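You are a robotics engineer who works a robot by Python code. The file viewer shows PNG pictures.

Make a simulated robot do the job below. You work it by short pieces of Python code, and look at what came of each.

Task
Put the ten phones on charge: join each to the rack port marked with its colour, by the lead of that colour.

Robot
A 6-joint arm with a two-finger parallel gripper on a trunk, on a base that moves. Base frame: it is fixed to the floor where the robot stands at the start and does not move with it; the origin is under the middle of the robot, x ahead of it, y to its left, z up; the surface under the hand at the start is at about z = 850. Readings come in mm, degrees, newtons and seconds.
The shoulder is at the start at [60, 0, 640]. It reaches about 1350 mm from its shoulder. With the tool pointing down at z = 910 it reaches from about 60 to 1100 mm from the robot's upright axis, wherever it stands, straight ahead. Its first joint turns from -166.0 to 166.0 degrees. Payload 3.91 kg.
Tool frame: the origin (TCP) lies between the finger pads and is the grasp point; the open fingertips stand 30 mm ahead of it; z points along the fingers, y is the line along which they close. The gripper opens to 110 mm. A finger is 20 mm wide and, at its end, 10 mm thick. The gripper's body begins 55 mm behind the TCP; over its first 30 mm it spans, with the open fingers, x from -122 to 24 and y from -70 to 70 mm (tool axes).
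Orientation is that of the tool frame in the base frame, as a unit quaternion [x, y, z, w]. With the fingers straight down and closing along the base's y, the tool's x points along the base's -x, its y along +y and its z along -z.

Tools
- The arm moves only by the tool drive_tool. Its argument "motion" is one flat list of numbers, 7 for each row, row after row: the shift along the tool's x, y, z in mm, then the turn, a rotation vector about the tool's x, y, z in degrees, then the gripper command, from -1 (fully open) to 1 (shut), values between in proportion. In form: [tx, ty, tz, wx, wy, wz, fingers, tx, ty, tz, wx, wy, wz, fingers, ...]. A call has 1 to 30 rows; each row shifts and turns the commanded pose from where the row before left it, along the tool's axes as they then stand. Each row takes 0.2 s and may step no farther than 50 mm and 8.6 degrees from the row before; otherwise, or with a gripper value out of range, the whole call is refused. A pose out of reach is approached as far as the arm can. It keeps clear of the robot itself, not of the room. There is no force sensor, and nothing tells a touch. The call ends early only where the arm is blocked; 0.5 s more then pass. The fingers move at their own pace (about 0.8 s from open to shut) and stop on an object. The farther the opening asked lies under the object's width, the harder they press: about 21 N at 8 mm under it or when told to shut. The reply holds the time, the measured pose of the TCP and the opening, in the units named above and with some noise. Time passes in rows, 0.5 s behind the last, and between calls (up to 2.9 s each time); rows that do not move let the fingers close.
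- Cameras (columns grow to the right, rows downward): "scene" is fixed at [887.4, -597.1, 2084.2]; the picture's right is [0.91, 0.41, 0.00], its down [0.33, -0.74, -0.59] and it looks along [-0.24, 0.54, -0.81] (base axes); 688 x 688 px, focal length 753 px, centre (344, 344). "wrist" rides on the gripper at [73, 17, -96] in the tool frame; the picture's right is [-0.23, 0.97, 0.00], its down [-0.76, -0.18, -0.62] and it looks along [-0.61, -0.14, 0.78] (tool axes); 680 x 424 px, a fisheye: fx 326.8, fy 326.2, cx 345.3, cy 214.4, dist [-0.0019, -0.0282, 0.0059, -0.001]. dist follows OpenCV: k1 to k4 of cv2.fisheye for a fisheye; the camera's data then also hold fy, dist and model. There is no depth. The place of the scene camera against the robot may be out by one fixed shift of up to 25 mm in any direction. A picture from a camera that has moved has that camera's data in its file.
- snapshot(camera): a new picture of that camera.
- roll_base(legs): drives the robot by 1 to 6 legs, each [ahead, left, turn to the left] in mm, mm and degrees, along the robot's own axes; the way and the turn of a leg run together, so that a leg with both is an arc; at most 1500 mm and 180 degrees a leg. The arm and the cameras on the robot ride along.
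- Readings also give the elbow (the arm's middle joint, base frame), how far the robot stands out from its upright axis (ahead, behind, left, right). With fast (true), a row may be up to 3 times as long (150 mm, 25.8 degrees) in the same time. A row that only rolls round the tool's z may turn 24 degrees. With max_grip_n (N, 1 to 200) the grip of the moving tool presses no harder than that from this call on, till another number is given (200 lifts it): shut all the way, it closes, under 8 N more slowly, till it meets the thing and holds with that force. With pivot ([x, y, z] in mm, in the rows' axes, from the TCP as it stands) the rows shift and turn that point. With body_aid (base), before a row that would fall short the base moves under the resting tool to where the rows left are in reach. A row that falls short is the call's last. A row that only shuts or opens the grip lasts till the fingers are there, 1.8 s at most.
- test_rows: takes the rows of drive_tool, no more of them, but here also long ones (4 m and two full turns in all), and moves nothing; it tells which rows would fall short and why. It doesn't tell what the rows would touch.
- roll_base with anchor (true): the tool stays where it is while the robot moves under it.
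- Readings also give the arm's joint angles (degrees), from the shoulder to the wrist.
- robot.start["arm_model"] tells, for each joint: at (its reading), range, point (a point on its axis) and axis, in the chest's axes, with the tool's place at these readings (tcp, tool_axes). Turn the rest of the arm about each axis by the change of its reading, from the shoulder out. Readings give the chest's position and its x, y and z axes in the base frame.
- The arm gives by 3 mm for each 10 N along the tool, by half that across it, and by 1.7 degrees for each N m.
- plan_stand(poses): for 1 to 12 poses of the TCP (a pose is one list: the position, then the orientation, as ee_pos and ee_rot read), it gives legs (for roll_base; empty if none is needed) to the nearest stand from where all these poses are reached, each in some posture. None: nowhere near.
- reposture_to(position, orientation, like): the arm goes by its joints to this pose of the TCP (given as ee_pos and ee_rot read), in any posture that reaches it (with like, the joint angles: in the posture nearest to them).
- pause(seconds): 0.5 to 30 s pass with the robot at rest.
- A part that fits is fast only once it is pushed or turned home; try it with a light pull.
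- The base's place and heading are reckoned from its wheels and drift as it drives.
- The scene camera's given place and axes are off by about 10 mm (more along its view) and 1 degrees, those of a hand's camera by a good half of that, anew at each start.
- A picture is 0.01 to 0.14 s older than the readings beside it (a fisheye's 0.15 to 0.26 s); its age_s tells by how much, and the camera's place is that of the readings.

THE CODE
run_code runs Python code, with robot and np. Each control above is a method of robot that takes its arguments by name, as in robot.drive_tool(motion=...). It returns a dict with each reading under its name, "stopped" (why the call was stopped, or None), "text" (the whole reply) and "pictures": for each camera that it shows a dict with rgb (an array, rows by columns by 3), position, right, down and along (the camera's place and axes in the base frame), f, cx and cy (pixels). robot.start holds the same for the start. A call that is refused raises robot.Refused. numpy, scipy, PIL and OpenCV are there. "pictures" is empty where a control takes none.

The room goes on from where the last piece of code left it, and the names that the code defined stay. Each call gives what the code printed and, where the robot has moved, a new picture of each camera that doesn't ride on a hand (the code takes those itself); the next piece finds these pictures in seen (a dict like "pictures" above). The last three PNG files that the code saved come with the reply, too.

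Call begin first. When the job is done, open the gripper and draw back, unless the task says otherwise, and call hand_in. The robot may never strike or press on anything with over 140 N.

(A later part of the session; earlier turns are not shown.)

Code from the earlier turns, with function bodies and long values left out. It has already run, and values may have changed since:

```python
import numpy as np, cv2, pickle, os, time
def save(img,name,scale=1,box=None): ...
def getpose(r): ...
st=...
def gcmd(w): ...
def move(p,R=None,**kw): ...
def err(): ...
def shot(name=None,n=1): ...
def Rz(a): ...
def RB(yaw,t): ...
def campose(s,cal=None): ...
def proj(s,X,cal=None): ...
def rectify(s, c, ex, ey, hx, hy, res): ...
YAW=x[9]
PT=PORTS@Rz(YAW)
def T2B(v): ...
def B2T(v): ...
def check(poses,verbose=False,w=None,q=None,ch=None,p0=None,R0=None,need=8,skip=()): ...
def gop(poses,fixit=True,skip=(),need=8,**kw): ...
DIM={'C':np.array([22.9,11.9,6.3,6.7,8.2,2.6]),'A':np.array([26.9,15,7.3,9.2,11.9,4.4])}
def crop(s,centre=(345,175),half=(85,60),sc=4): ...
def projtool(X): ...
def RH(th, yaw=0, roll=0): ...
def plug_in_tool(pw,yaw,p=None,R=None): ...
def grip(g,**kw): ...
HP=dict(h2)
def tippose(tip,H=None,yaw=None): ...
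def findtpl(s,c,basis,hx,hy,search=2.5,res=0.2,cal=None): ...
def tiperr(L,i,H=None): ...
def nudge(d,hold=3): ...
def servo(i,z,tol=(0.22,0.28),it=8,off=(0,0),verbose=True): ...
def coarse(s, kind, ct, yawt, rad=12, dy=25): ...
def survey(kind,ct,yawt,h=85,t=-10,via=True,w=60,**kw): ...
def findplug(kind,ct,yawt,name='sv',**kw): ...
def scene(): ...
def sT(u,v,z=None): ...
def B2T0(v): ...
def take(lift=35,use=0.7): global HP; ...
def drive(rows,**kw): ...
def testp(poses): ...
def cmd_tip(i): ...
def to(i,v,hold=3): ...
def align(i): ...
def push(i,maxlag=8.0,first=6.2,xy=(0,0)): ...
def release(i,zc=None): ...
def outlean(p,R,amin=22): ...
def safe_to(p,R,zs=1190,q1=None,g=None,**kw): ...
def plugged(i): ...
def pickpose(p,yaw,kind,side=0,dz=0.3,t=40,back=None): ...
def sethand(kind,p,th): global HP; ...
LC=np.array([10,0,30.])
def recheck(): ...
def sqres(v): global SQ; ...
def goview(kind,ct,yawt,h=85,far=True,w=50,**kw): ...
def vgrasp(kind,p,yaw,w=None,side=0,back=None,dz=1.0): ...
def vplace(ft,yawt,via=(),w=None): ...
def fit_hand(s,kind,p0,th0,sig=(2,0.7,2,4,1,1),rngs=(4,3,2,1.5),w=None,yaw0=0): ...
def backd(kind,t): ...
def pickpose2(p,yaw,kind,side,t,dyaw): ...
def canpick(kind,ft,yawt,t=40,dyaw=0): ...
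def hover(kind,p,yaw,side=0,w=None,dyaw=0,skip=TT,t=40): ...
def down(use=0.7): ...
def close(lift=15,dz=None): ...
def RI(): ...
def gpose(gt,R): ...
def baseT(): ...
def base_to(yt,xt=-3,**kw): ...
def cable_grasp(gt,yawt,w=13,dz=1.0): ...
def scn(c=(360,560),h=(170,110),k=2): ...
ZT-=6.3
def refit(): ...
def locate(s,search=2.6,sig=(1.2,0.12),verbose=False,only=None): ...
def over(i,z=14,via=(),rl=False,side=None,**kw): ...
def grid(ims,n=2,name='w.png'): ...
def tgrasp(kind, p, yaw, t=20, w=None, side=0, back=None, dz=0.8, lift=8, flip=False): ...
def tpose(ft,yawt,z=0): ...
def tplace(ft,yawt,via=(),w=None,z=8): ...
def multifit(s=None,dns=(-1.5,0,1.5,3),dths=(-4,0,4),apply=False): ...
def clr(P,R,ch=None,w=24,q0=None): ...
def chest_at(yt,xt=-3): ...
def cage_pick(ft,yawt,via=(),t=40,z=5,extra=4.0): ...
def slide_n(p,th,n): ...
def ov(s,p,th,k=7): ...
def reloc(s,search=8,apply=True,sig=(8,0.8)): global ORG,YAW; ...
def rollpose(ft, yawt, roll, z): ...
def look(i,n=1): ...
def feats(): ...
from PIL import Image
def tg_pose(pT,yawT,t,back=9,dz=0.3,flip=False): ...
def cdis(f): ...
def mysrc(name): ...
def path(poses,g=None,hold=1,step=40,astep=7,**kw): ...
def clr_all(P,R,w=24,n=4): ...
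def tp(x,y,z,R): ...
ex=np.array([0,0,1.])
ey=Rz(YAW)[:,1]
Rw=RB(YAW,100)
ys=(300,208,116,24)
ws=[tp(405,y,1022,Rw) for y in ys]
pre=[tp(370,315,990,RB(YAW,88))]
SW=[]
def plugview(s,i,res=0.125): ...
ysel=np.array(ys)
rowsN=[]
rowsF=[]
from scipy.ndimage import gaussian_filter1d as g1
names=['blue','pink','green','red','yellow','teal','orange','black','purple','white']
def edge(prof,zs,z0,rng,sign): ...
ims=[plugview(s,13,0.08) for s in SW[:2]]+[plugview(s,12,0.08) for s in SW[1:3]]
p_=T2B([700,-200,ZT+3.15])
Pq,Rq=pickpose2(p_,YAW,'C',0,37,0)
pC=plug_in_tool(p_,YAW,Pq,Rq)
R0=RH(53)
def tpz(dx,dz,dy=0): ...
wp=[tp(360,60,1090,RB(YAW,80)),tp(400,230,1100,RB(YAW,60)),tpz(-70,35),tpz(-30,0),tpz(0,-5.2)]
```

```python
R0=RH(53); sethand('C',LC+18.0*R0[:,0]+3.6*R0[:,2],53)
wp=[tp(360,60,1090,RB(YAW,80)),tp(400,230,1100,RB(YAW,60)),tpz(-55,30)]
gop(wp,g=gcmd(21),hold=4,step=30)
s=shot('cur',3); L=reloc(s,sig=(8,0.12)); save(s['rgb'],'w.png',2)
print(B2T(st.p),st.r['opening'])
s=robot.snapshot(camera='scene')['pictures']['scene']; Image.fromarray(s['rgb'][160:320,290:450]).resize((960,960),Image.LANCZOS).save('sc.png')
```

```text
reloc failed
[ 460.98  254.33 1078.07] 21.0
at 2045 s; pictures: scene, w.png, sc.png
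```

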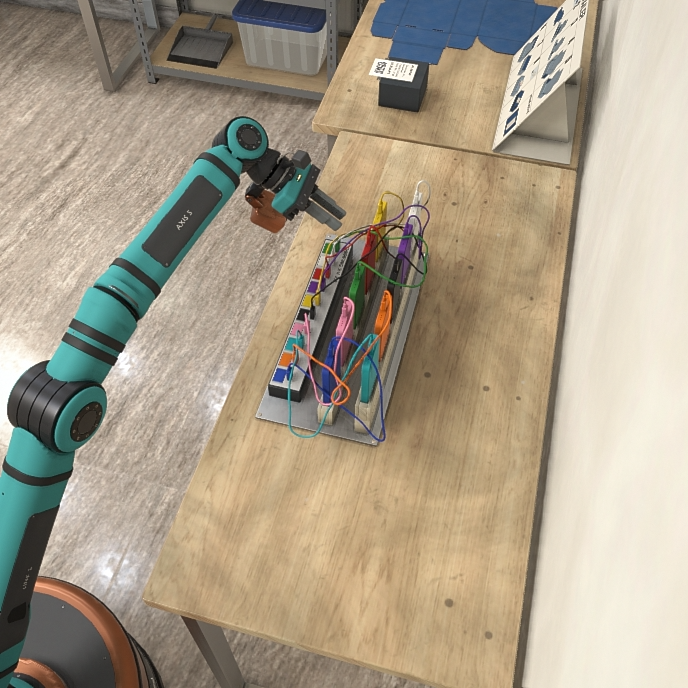

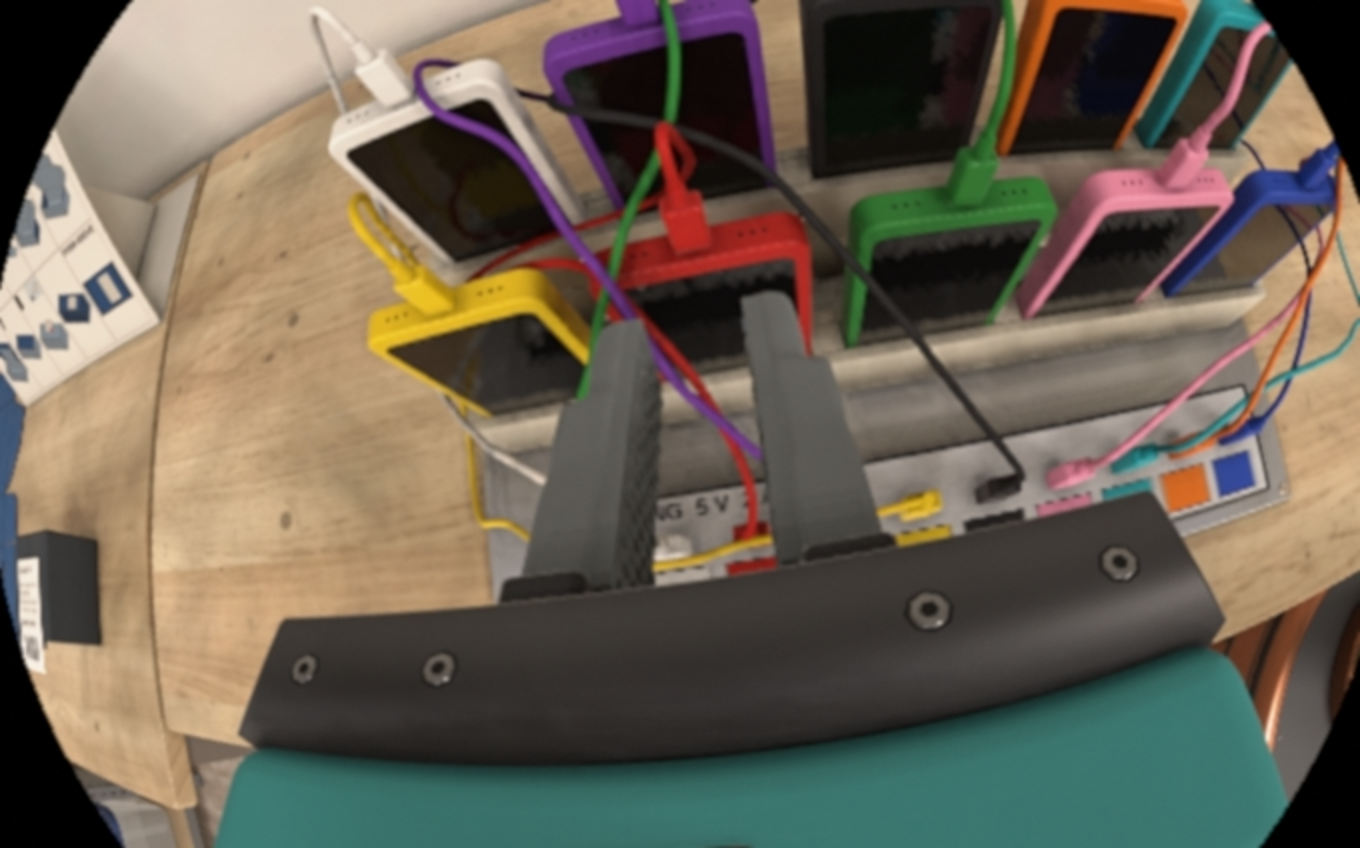

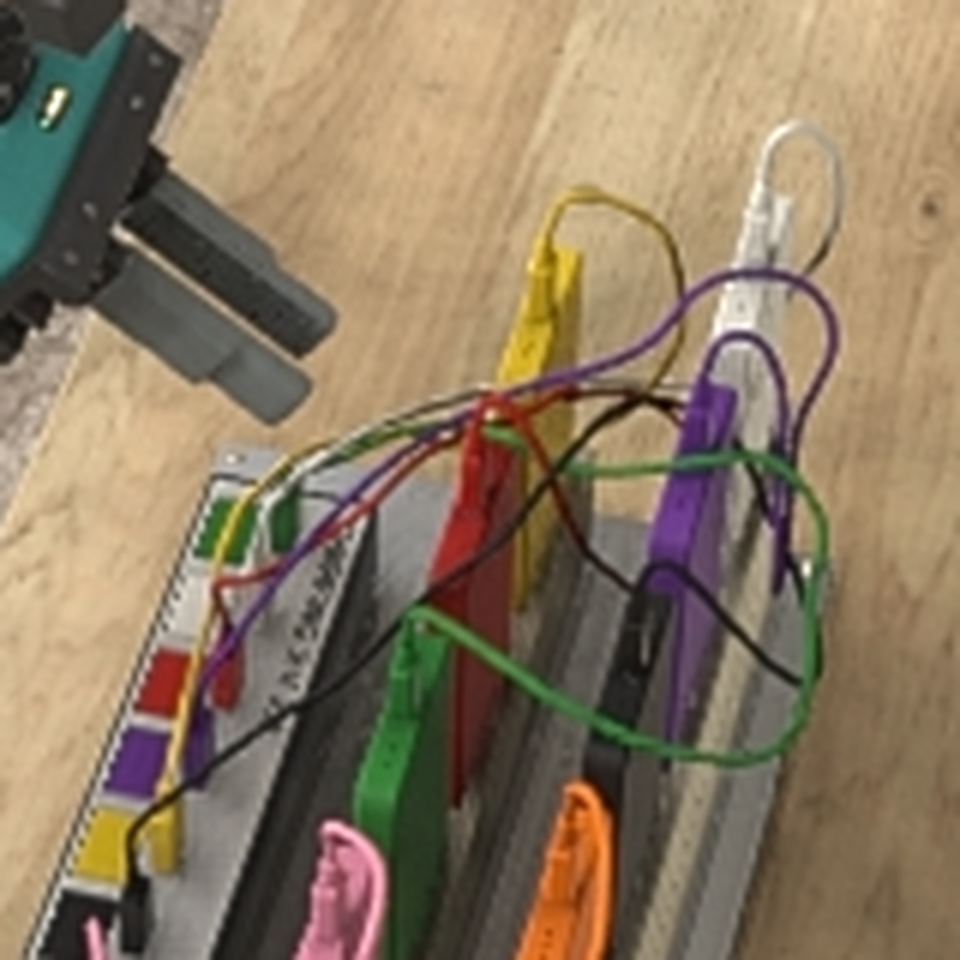

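```python
def seeplug(i,zc=1.5,sig=(2,2,2,2,2,2)):
    s=shot('cur',3); P,R=getpose(s['r']); p0=st.R.T@(T2B(PT[i]+[0,0,zc])-st.p)
    h=fit_hand(s,'C',p0,HP['th'],sig=sig,w=st.r['opening'],rngs=(6,5,4,3,2,1.5))
    d=Rz(-YAW)@st.R@(h['p']-p0); print('plug off (T)',d,'y',h['y'],'th %.1f'%h['th']); return h,d
gop([tpz(-20,2)],skip=[('arcs','tool'),('plug13','tool'),('near','tool')],step=12,hold=4)
h,d1=seeplug(13); save(h['im'],'f.png'); save(shot('cur')['rgb'],'w.png',2)
```

```text
plug off (T) [-2.19  1.76 -0.37] y [ 0.37 -1.76  2.19  0.72 -0.61 -0.37] th 53.7
at 2047 s; pictures: scene, f.png, w.png
```

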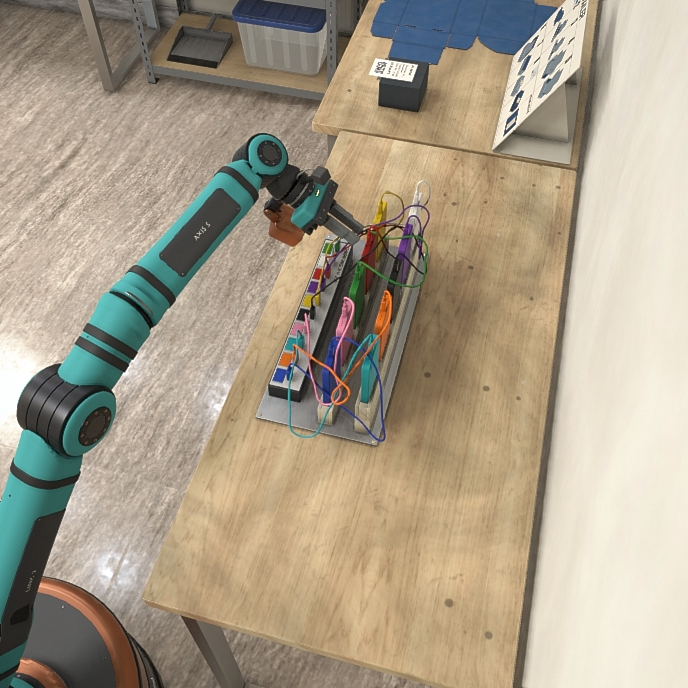

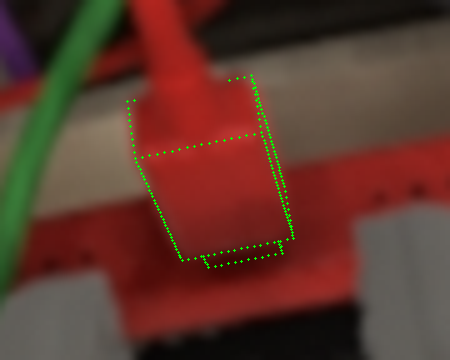

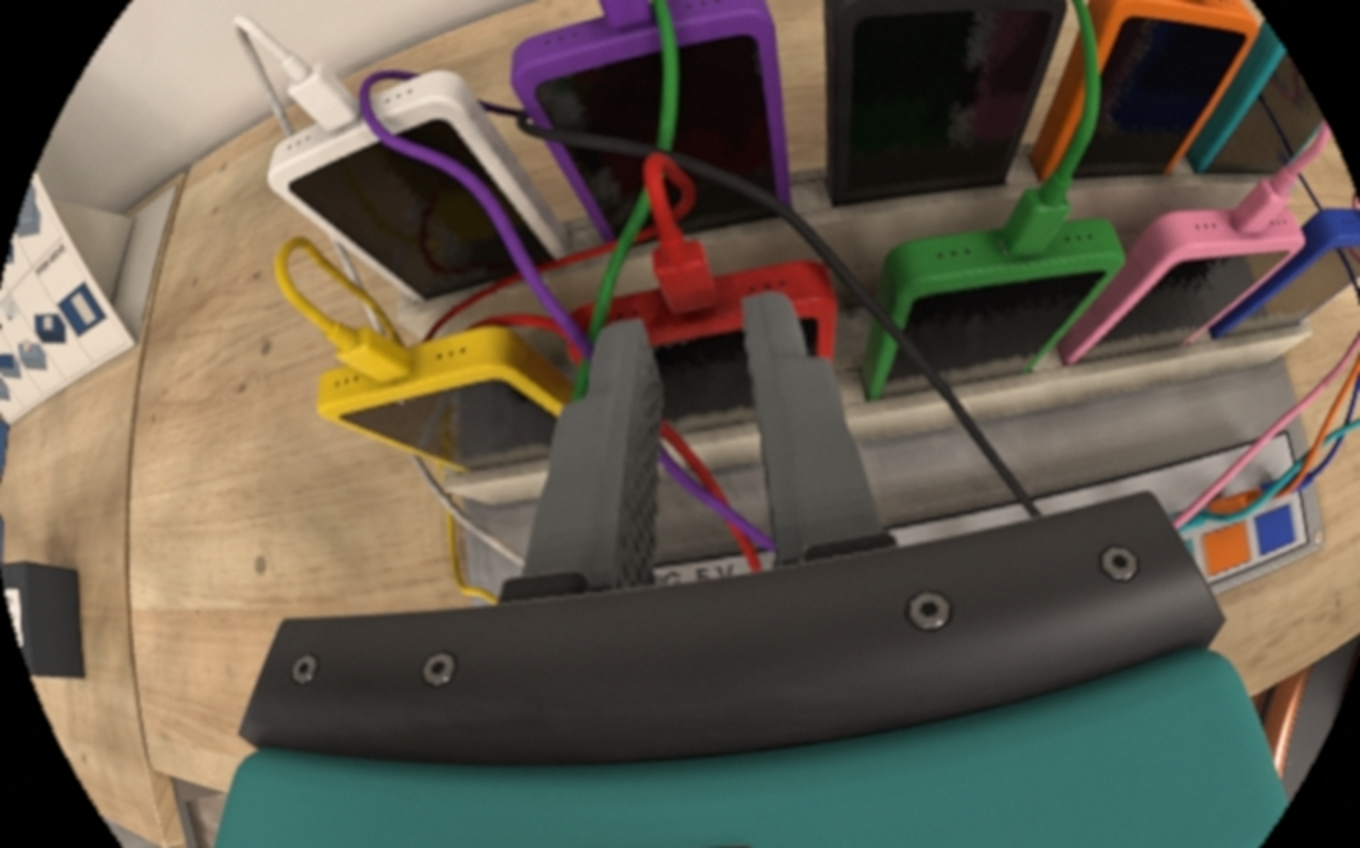

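```python
SKP=[('arcs','tool'),('plug13','tool'),('near','tool')]
gop([tpz(-14,-2,1.7)],skip=SKP,step=8,hold=2,g=gcmd(18))
gop([tpz(-1.2,-5.0,1.7)],skip=SKP,step=6,hold=4)
h,d2=seeplug(13); save(h['im'],'f.png'); save(shot('cur')['rgb'],'w.png',2)
print('a,n',(h['p']-LC)@h['R'],h['p'],err())
```

```text
plug off (T) [-2.75  1.43  0.4 ] y [-0.4  -1.43  2.75 -0.7  -0.73 -0.4 ] th 52.3
a,n [17.73  0.35  5.37] [-7.32  0.17 36.6 ] (array([-0.8 ,  0.04,  1.53]), array([0.11, 0.08, 0.28]))
at 2049 s; pictures: scene, f.png, w.png
```

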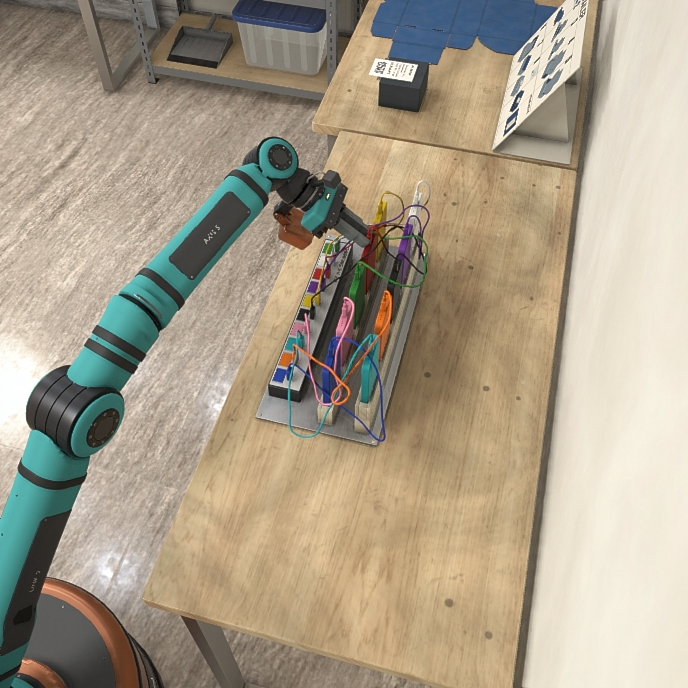

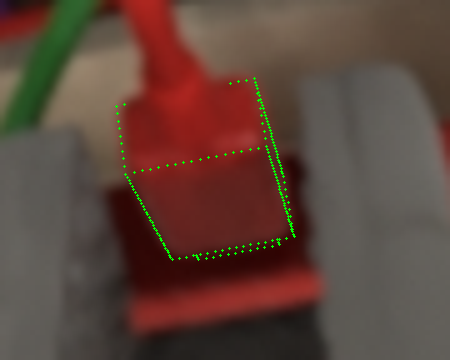

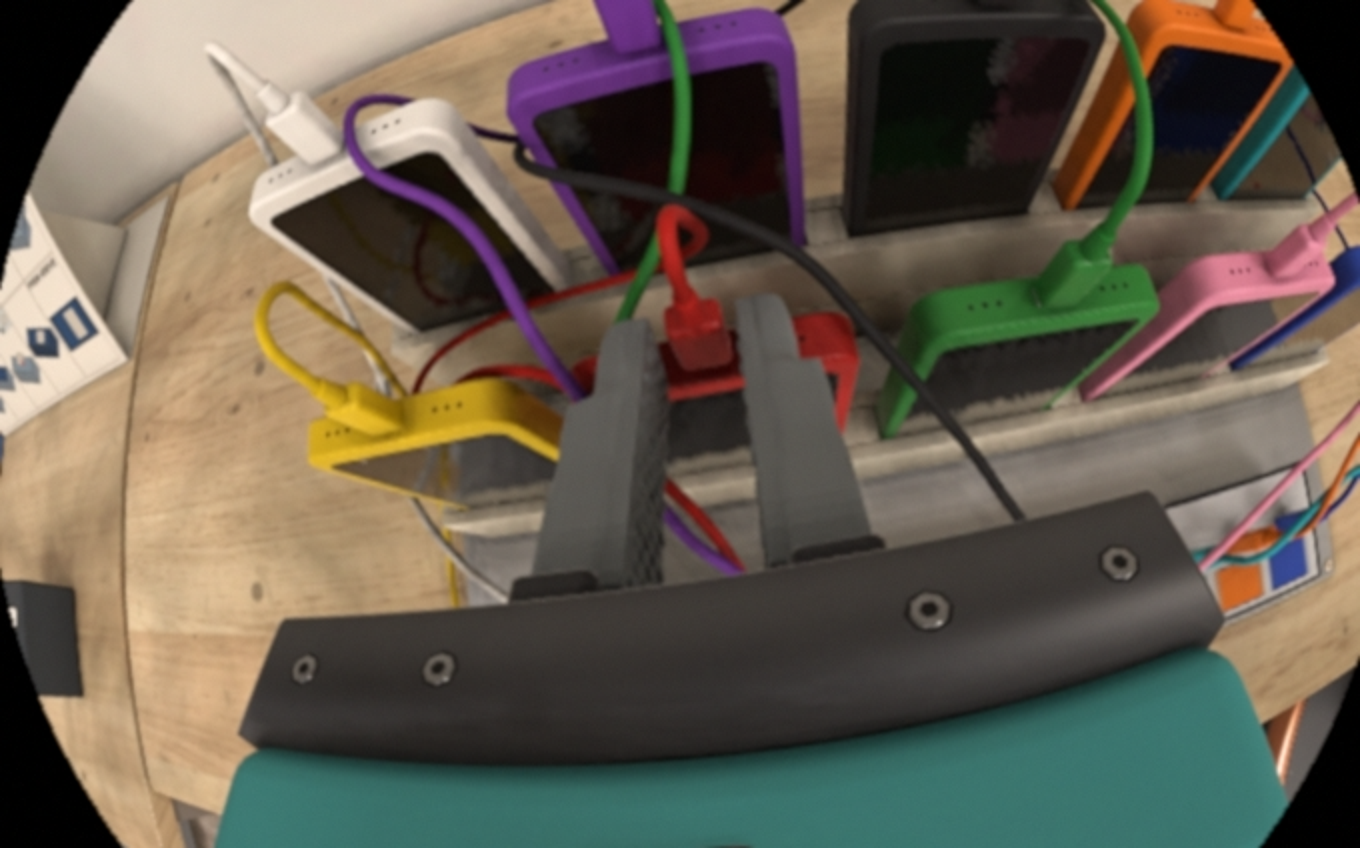

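```python
grip(1); drive([[0,0,0,0,0,0,1]]*2); print('opening',st.r['opening'])
def flowz(sa,sb,pts):
    # hand motion in the table frame from fixed patches (points given in T)
    A=[];B=[]
    ga=cv2.cvtColor(np.uint8(sa['rgb']),cv2.COLOR_RGB2GRAY); gb=cv2.cvtColor(np.uint8(sb['rgb']),cv2.COLOR_RGB2GRAY)
    for X in pts:
        u=proj(sa,T2B(X))[0]
        if not(15<u[0]<665 and 15<u[1]<409): continue
        v,ok,_=cv2.calcOpticalFlowPyrLK(ga,gb,np.float32([[u]]),None,winSize=(17,17),maxLevel=1)
        J=np.array([(proj(sa,T2B(np.array(X)-e_))[0]-u) for e_ in np.eye(3)]).T
        A.append(J);B.append(v[0,0]-u)
    A=np.vstack(A);B=np.concatenate(B); x=np.linalg.lstsq(A,B,rcond=None)[0]; return x,np.std(A@x-B)
fp=[PT[12]+[-5,34,-8],PT[12]+[-5,-34,-8],PT[14]+[-5,34,-8],PT[14]+[-5,-34,-8],PT[18]+[-5,34,-8],PT[18]+[-5,-34,-8],PT[19]+[-5,34,-8],PT[19]+[-5,-34,-8],PT[11]+[-5,34,-8],PT[17]+[-5,34,-8]]
s0=shot('cur',3); P0=st.p.copy(); crops=[crop(s0,(350,178),(40,30),5)]
for dz in (1.5,3,4.5,6,7.5,9,10):
    move(P0-[0,0,dz],hold=3,step=5); s=shot('cur',3); x,sd=flowz(s0,s,fp)
    print(dz,'moved',x,'res %.2f'%sd,'read',err()[0]); crops.append(crop(s,(350,178),(40,30),5))
    if dz+x[2]>7.6: break
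grid(crops,4,'w.png')
```

```text
opening 11.5
1.5 moved [0.24 0.11 0.13] res 0.13 read [-1.1   0.04  2.83]
3 moved [-0.14 -0.02 -0.7 ] res 0.44 read [-0.9  -2.06  3.33]
4.5 moved [-0.19  0.14 -1.96] res 0.47 read [-0.9  -0.96  4.23]
6 moved [-0.29  0.1  -1.63] res 0.38 read [-1.   -0.96  5.53]
7.5 moved [ 0.08  0.09 -1.7 ] res 0.47 read [-0.6  -1.06  6.93]
9 moved [ 0.06  0.23 -2.26] res 0.76 read [-0.9  -0.96  8.33]
10 moved [-0.35  0.23 -1.67] res 0.60 read [-1.3  -1.16  9.23]
at 2057 s; pictures: scene, w.png
```

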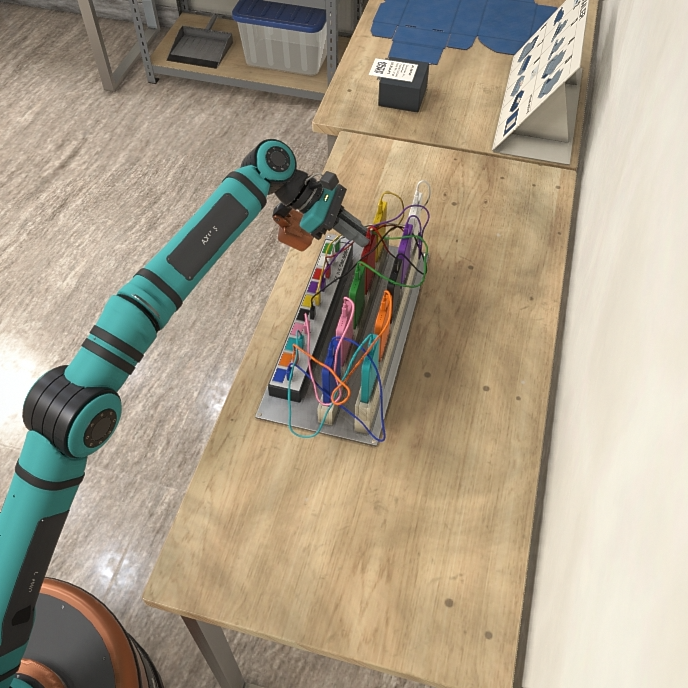

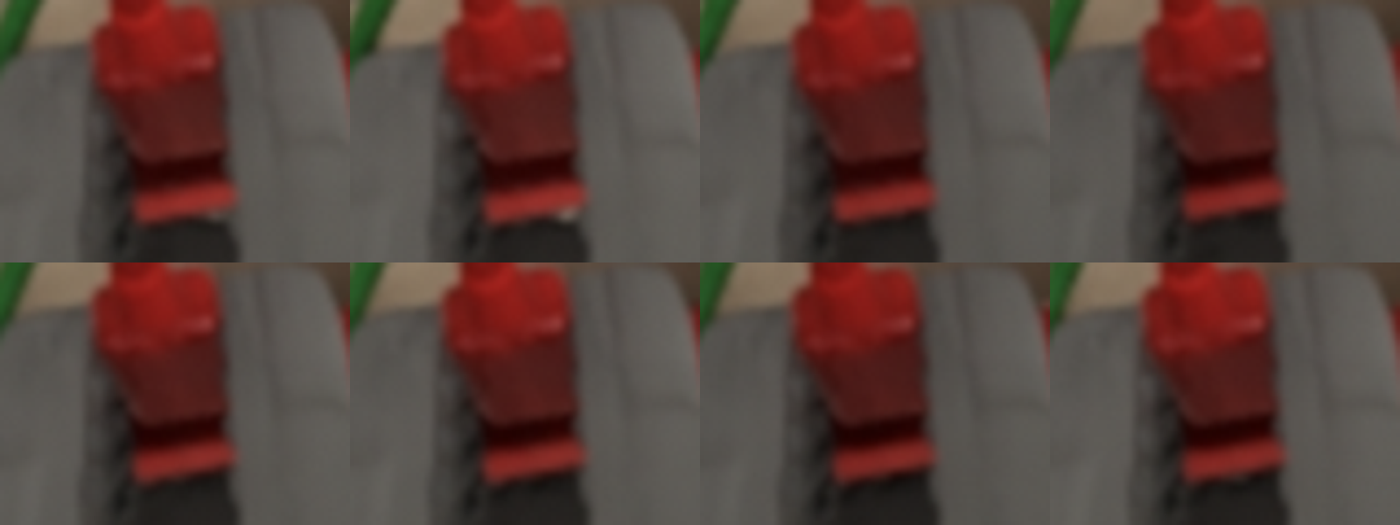

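```python
move(P0-[0,0,3.0],hold=3,step=4); print(err()[0])
grip(gcmd(18)); drive([[0,0,0,0,0,0,st.g]]*2)
p=st.p.copy(); bx=Rz(YAW)[:,0]
path([(p-bx*14+[0,0,5],st.R),(p-bx*30+[0,0,14],st.R),(p-bx*60+[0,0,40],st.R)],step=8,hold=2)
gop([tp(395,265,1075,RB(YAW,70))],hold=0,fixit=False)
gop([tp(390,270,1040,RB(YAW,95))],g=-1,hold=0,fixit=False)
def height(s,i):
    c=PT[i].copy(); c[2]+=6
    im,a_,b_=rectify(s,T2B(c+[3.0,0,0]),ex,ey,30,12,0.125); lin=(im.astype(float)/255)**2.2
    zt=edge(lin[:,(abs(b_)>4.2)&(abs(b_)<5.0)].mean(1),a_+6,23.5,3.5,1)
    im,a_,b_=rectify(s,T2B(c+[-4.8,0,0]),ex,ey,30,12,0.125); lin=(im.astype(float)/255)**2.2
    return zt-edge(lin[:,abs(b_)<6].mean(1),a_+6,-10,4,1)
SW2=[]
for y in (300,208):
    gop([tp(405,y,1022,Rw)],hold=4,step=20); s=shot('cur',8); SW2.append(s)
    print(y,[(names[i-10],round(height(s,i),1)) for i in (12,13,14,17,18,19)])
Image.fromarray(np.hstack([plugview(s,13,0.08) for s in SW2]+[plugview(SW2[0],14,0.08),plugview(SW2[1],12,0.08)])).save('a.png')
```

```text
[-0.1   0.54  1.93]
300 [('green', np.float64(31.8)), ('red', np.float64(31.9)), ('yellow', np.float64(31.9)), ('black', np.float64(32.4)), ('purple', np.float64(31.9)), ('white', np.float64(32.0))]
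208 [('green', np.float64(32.3)), ('red', np.float64(31.3)), ('yellow', np.float64(31.3)), ('black', np.float64(31.5)), ('purple', np.float64(31.4)), ('white', np.float64(32.0))]
at 2068 s; pictures: scene, a.png
```

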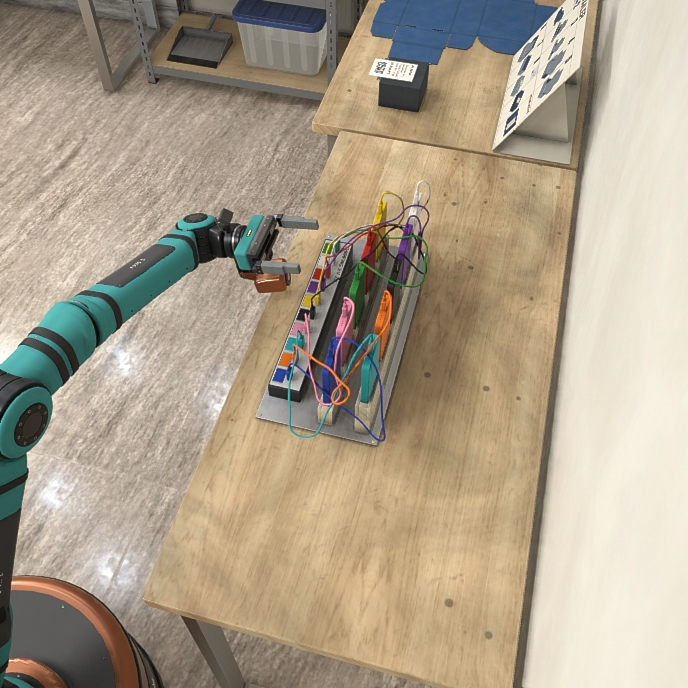

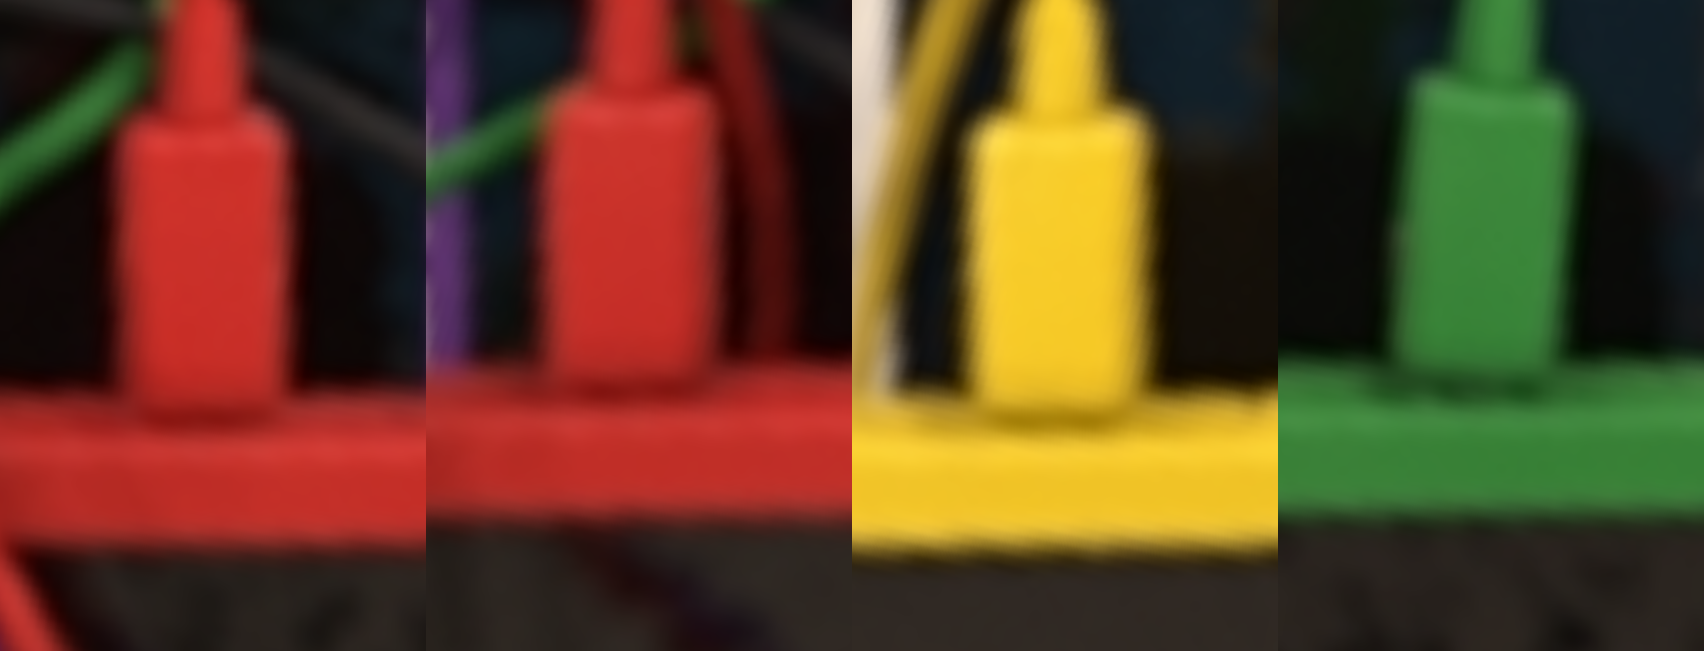

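```python
st.own=12
def tpi(i,dx,dz,dy=0): return tippose(T2B(PT[i]+[dx,dy,dz]))
SKG=[('arcs','tool'),('plug12','tool'),('near','tool')]
gop([tp(390,190,1060,RB(YAW,85)),tp(410,165,1095,RB(YAW,60)),tpi(12,-55,30)],g=gcmd(19),hold=1,step=30,fixit=False)
gop([tpi(12,-20,0,1)],skip=SKG,step=12,hold=4)
h,d1=seeplug(12,zc=0.2,sig=(2,2,2,2,3,3)); save(h['im'],'f.png'); save(shot('cur')['rgb'],'w.png',2)
```

```text
plug off (T) [-2.29  2.56  0.13] y [-0.13 -2.56  2.29  0.51 -3.53  0.77] th 53.5
at 2072 s; pictures: scene, f.png, w.png
```

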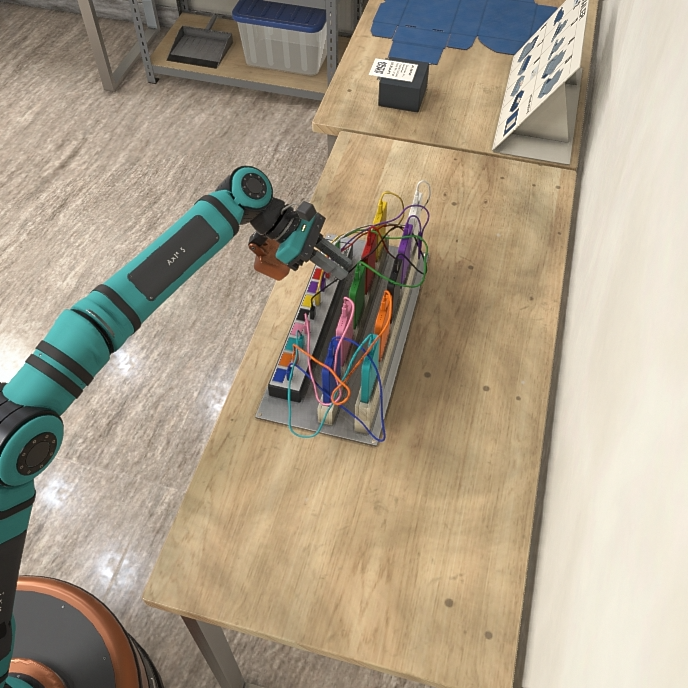

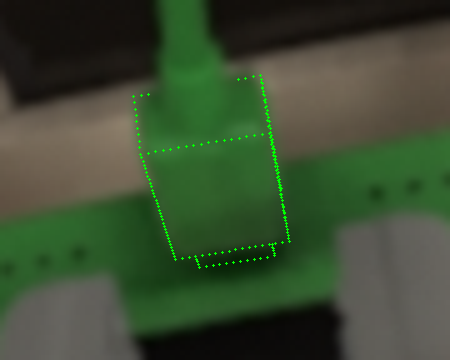

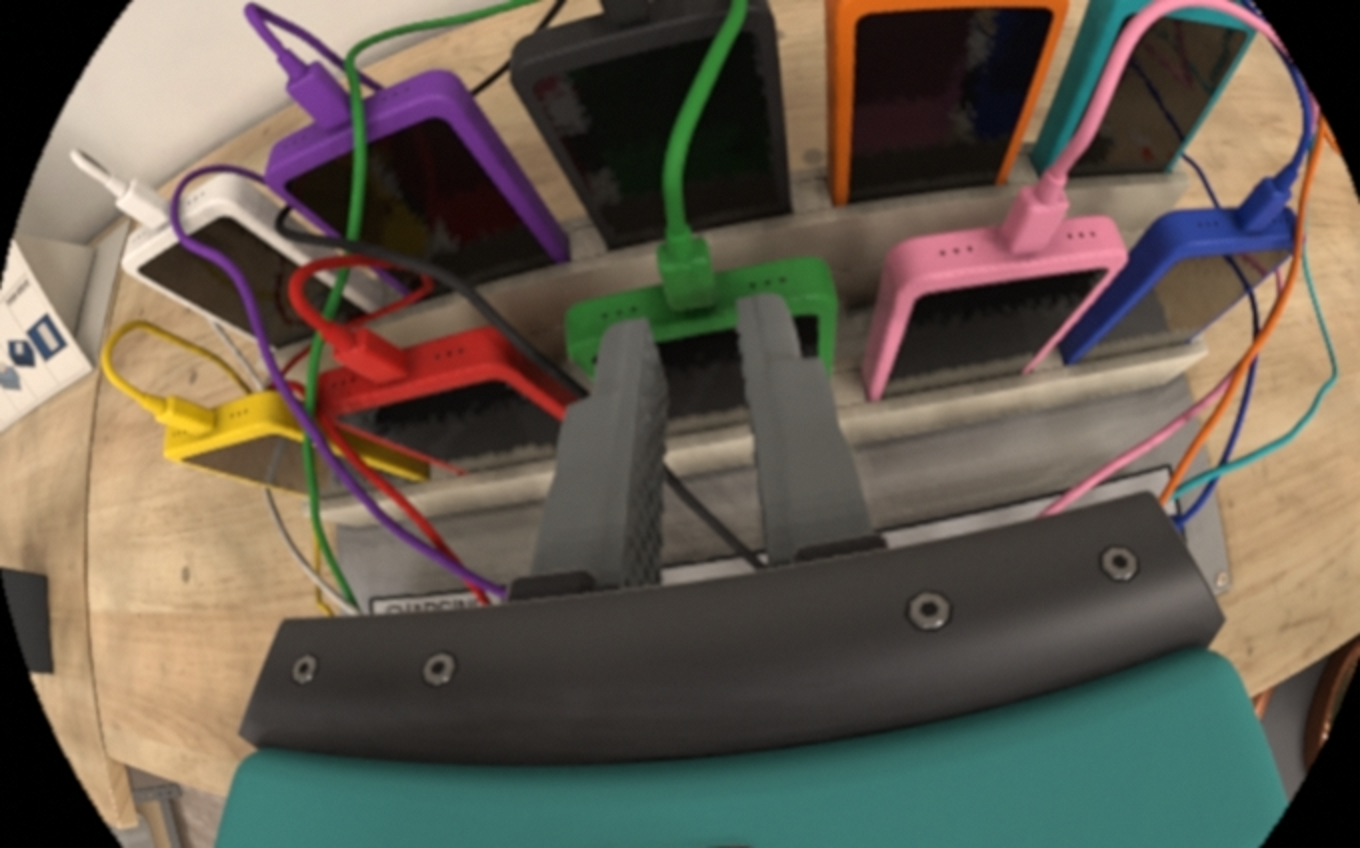

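```python
gop([tpi(12,-12,-4,2.2)],skip=SKG,step=8,hold=0,fixit=False)
gop([tpi(12,-2.0,-6.3,2.2)],skip=SKG,step=6,hold=4)
h,d2=seeplug(12,zc=0.2,sig=(2,2,2,2,3,3)); an=(h['p']-LC)@h['R']; print('a,n',an,h['p'])
save(h['im'],'f.png')
assert abs(h['p'][1])<1.0 and 16<an[0]<20.5 and 2.5<an[2]<7
grip(1); drive([[0,0,0,0,0,0,1]]*2); print('opening',st.r['opening'])
fp=[PT[i]+[-5,sg*34,-8] for i in (11,13,16,17,18) for sg in (1,-1)]
s0=shot('cur',3); P0=st.p.copy(); crops=[crop(s0,(350,178),(40,30),5)]; print(err()[0])
for dz in (2,4,6,7.5):
    move(P0-[0,0,dz],hold=3,step=5); s=shot('cur',3); x,sd=flowz(s0,s,fp)
    print(dz,'moved',x,'res %.2f'%sd,'read',err()[0]); crops.append(crop(s,(350,178),(40,30),5))
grid(crops,5,'w.png')
```

```text
plug off (T) [-2.28  1.76  2.34] y [-2.34 -1.76  2.28 -0.34 -4.01 -0.62] th 52.7
a,n [15.77  1.4   3.99] [-5.    0.34 36.44]
Traceback (most recent call last):
  File "code275", line 5, in <module>
    assert abs(h['p'][1])<1.0 and 16<an[0]<20.5 and 2.5<an[2]<7
           ^^^^^^^^^^^^^^^^^^^^^^^^^^^^^^^^^^^^^^^^^^^^^^^^^^^^
AssertionError
at 2074 s; pictures: scene, f.png
```

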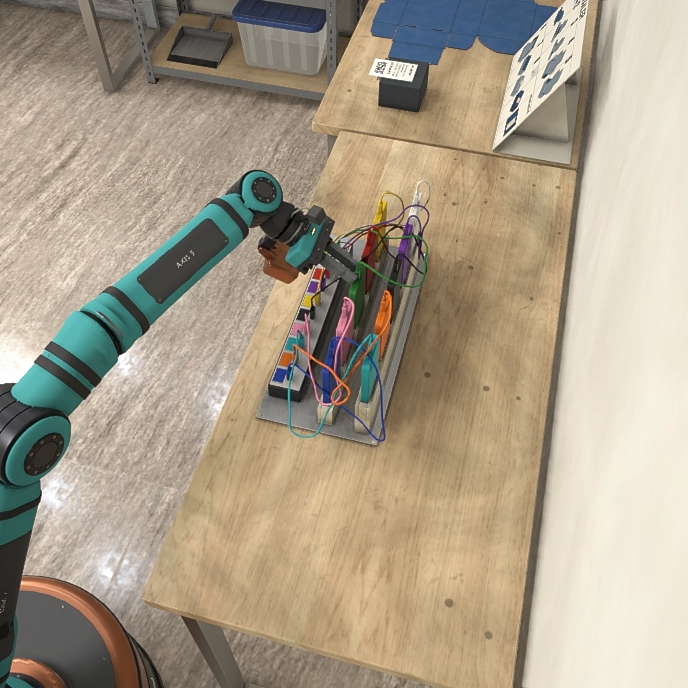

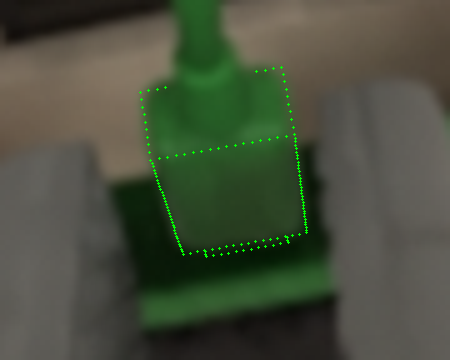

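```python
move(st.p+[0,0,1.0]-0.3*Rz(YAW)[:,1],hold=3)
grip(1); drive([[0,0,0,0,0,0,1]]*2); print('opening',st.r['opening'])
fp=[PT[i]+[-5,sg*34,-8] for i in (11,13,16,17,18) for sg in (1,-1)]
s0=shot('cur',3); P0=st.p.copy(); crops=[crop(s0,(350,178),(40,30),5)]; print(err()[0])
for dz in (2,4,6,7.5):
    move(P0-[0,0,dz],hold=3,step=5); s=shot('cur',3); x,sd=flowz(s0,s,fp)
    print(dz,'moved',x,'res %.2f'%sd,'read',err()[0]); crops.append(crop(s,(350,178),(40,30),5))
grid(crops,5,'w.png')
```

```text
opening 11.3
[-0.49  0.24 -0.17]
2 moved [0.24 0.02 0.17] res 0.13 read [ 0.11 -1.26  2.13]
4 moved [0.09 0.76 0.23] res 0.26 read [-0.29 -0.76  3.83]
6 moved [-0.14  0.61 -0.11] res 0.34 read [-0.19 -1.46  5.33]
7.5 moved [-0.58  0.71 -0.1 ] res 0.43 read [-0.69 -1.26  6.63]
at 2080 s; pictures: scene, w.png
```

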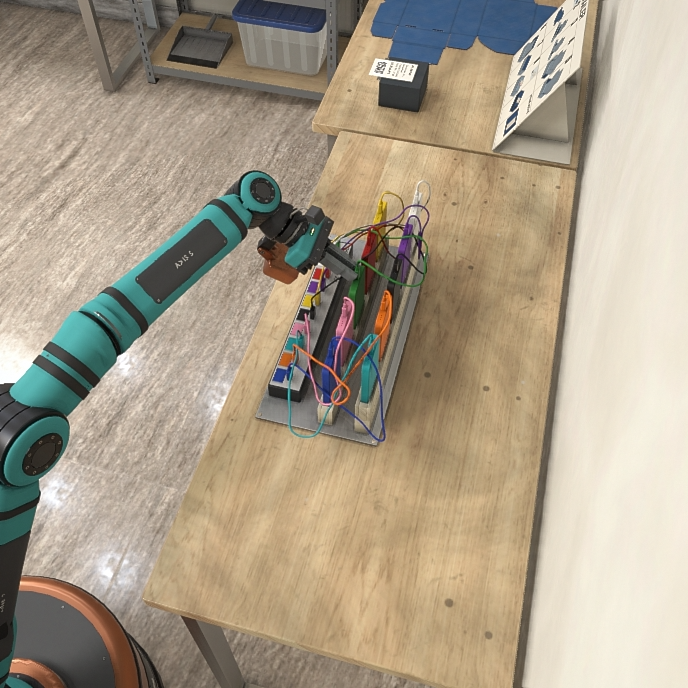

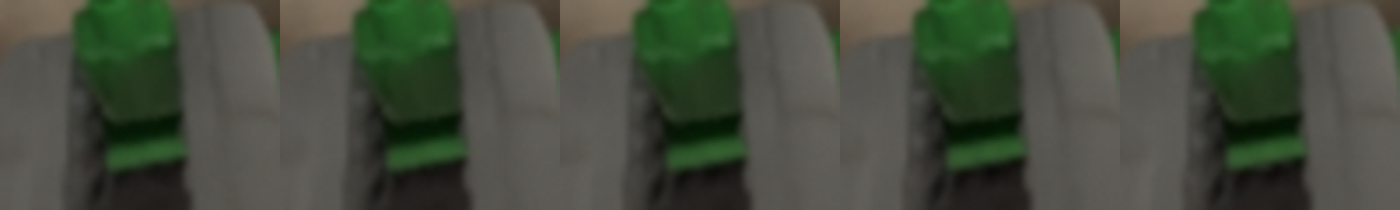

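```python
move(P0-[0,0,1.2],hold=3,step=4)
grip(gcmd(19)); drive([[0,0,0,0,0,0,st.g]]*2)
p=st.p.copy()
path([(p-bx*14+[0,0,5],st.R),(p-bx*30+[0,0,14],st.R),(p-bx*60+[0,0,40],st.R)],step=8,hold=2)
gop([tp(395,175,1075,RB(YAW,70))],hold=0,fixit=False)
gop([tp(390,180,1040,RB(YAW,95))],g=-1,hold=0,fixit=False)
SW3=[]
vv=[(208,1022),(116,1022),(55,1022),(-20,1022),(-20,1055),(40,1060)]
for y,z in vv:
    gop([tp(400,y,z,Rw)],hold=4,step=20); s=shot('cur',8); SW3.append(s)
    print(y,z,[(names[i-10],round(float(height(s,i)),1)) for i in range(10,20) if abs(y-17-PT[i][1])<125])
Image.fromarray(np.vstack([np.hstack([plugview(s,15,0.125) for s in SW3[1:]]),np.hstack([plugview(SW3[0],13),plugview(SW3[0],12),plugview(SW3[1],12),plugview(SW3[1],11),plugview(SW3[3],10)])])).save('a.png')
```

```text
208 1022 [('pink', 32.0), ('green', 32.0), ('red', 31.9), ('orange', 31.9), ('black', 32.4), ('purple', 31.3)]
116 1022 [('blue', 31.6), ('pink', 31.9), ('green', 31.7), ('teal', 32.1), ('orange', 32.0), ('black', 31.7)]
55 1022 [('blue', 32.1), ('pink', 31.9), ('green', 31.6), ('teal', 30.5), ('orange', 31.9), ('black', 32.7)]
-20 1022 [('blue', 31.8), ('pink', 31.8), ('teal', 30.6), ('orange', 30.7)]
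-20 1055 [('blue', 31.8), ('pink', 31.7), ('teal', 31.8), ('orange', 32.0)]
40 1060 [('blue', 31.9), ('pink', 31.8), ('teal', 30.4), ('orange', 32.1)]
at 2099 s; pictures: scene, a.png
```

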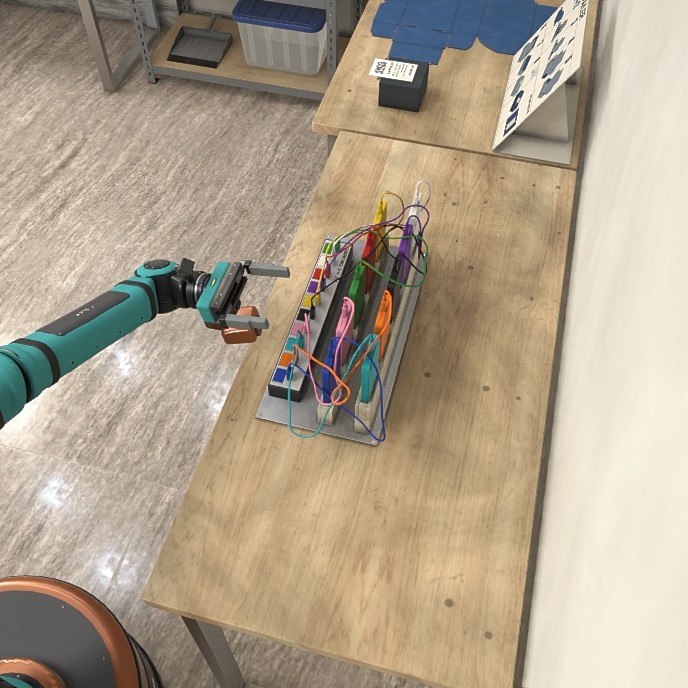

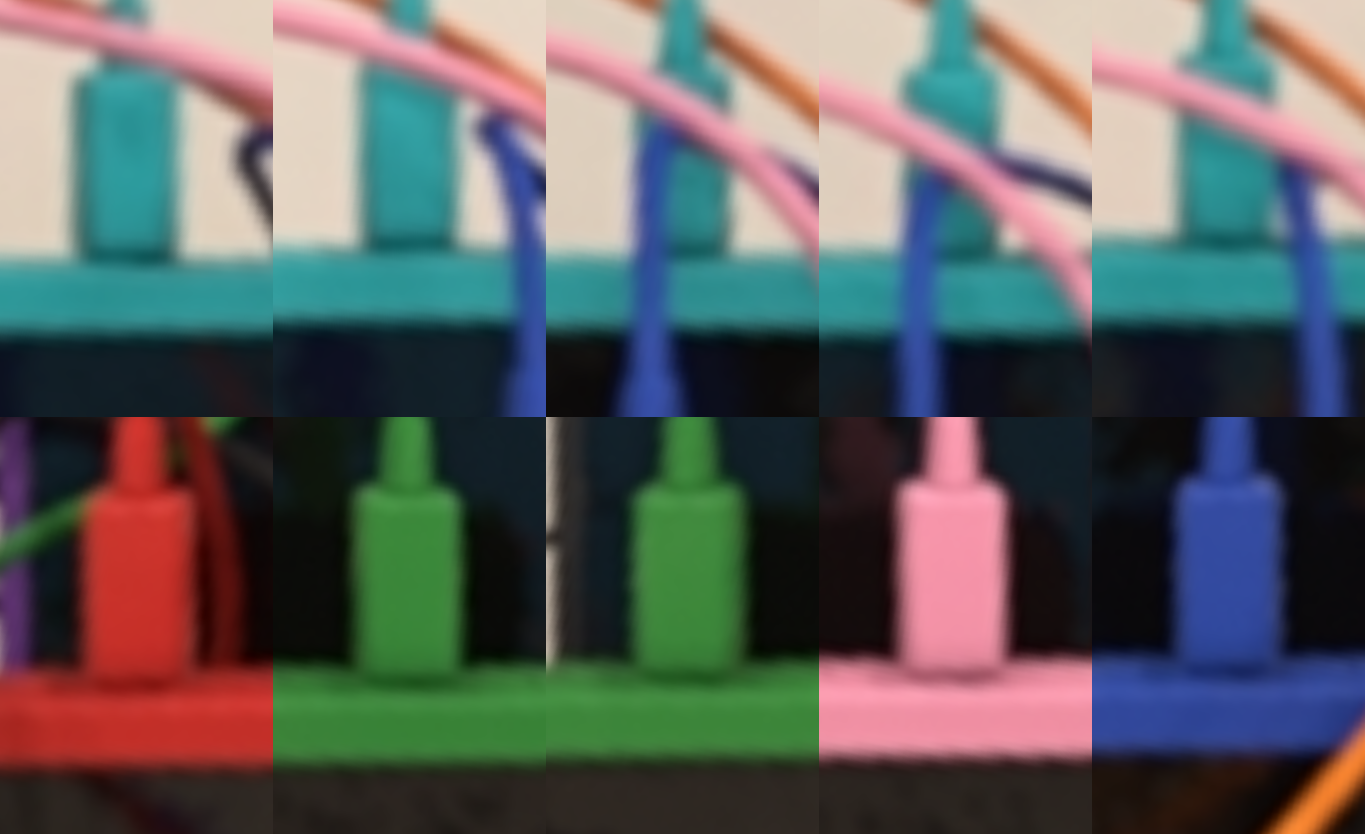

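```python
gop([tp(300,100,1090,RB(YAW,92))],hold=2,g=-1)
robot.pause(seconds=20)
s=shot('cur',4); save(s['rgb'],'w.png',2)
gop([tp(230,20,1130,RB(YAW,85))],hold=2,g=-1)
s1=robot.snapshot(camera='scene')['pictures']['scene']['rgb']; s0_=robot.start['pictures']['scene']['rgb']
Image.fromarray(np.hstack([s0_[0:500,230:610],s1[0:500,230:610]])).resize((1520,1000),Image.LANCZOS).save('sc.png')
print(st.r['opening'], B2T(np.array(st.r['ee_pos'])))
```

```text
109.7 [ 229.29   20.6  1129.4 ]
at 2122 s; pictures: scene, w.png, sc.png
```

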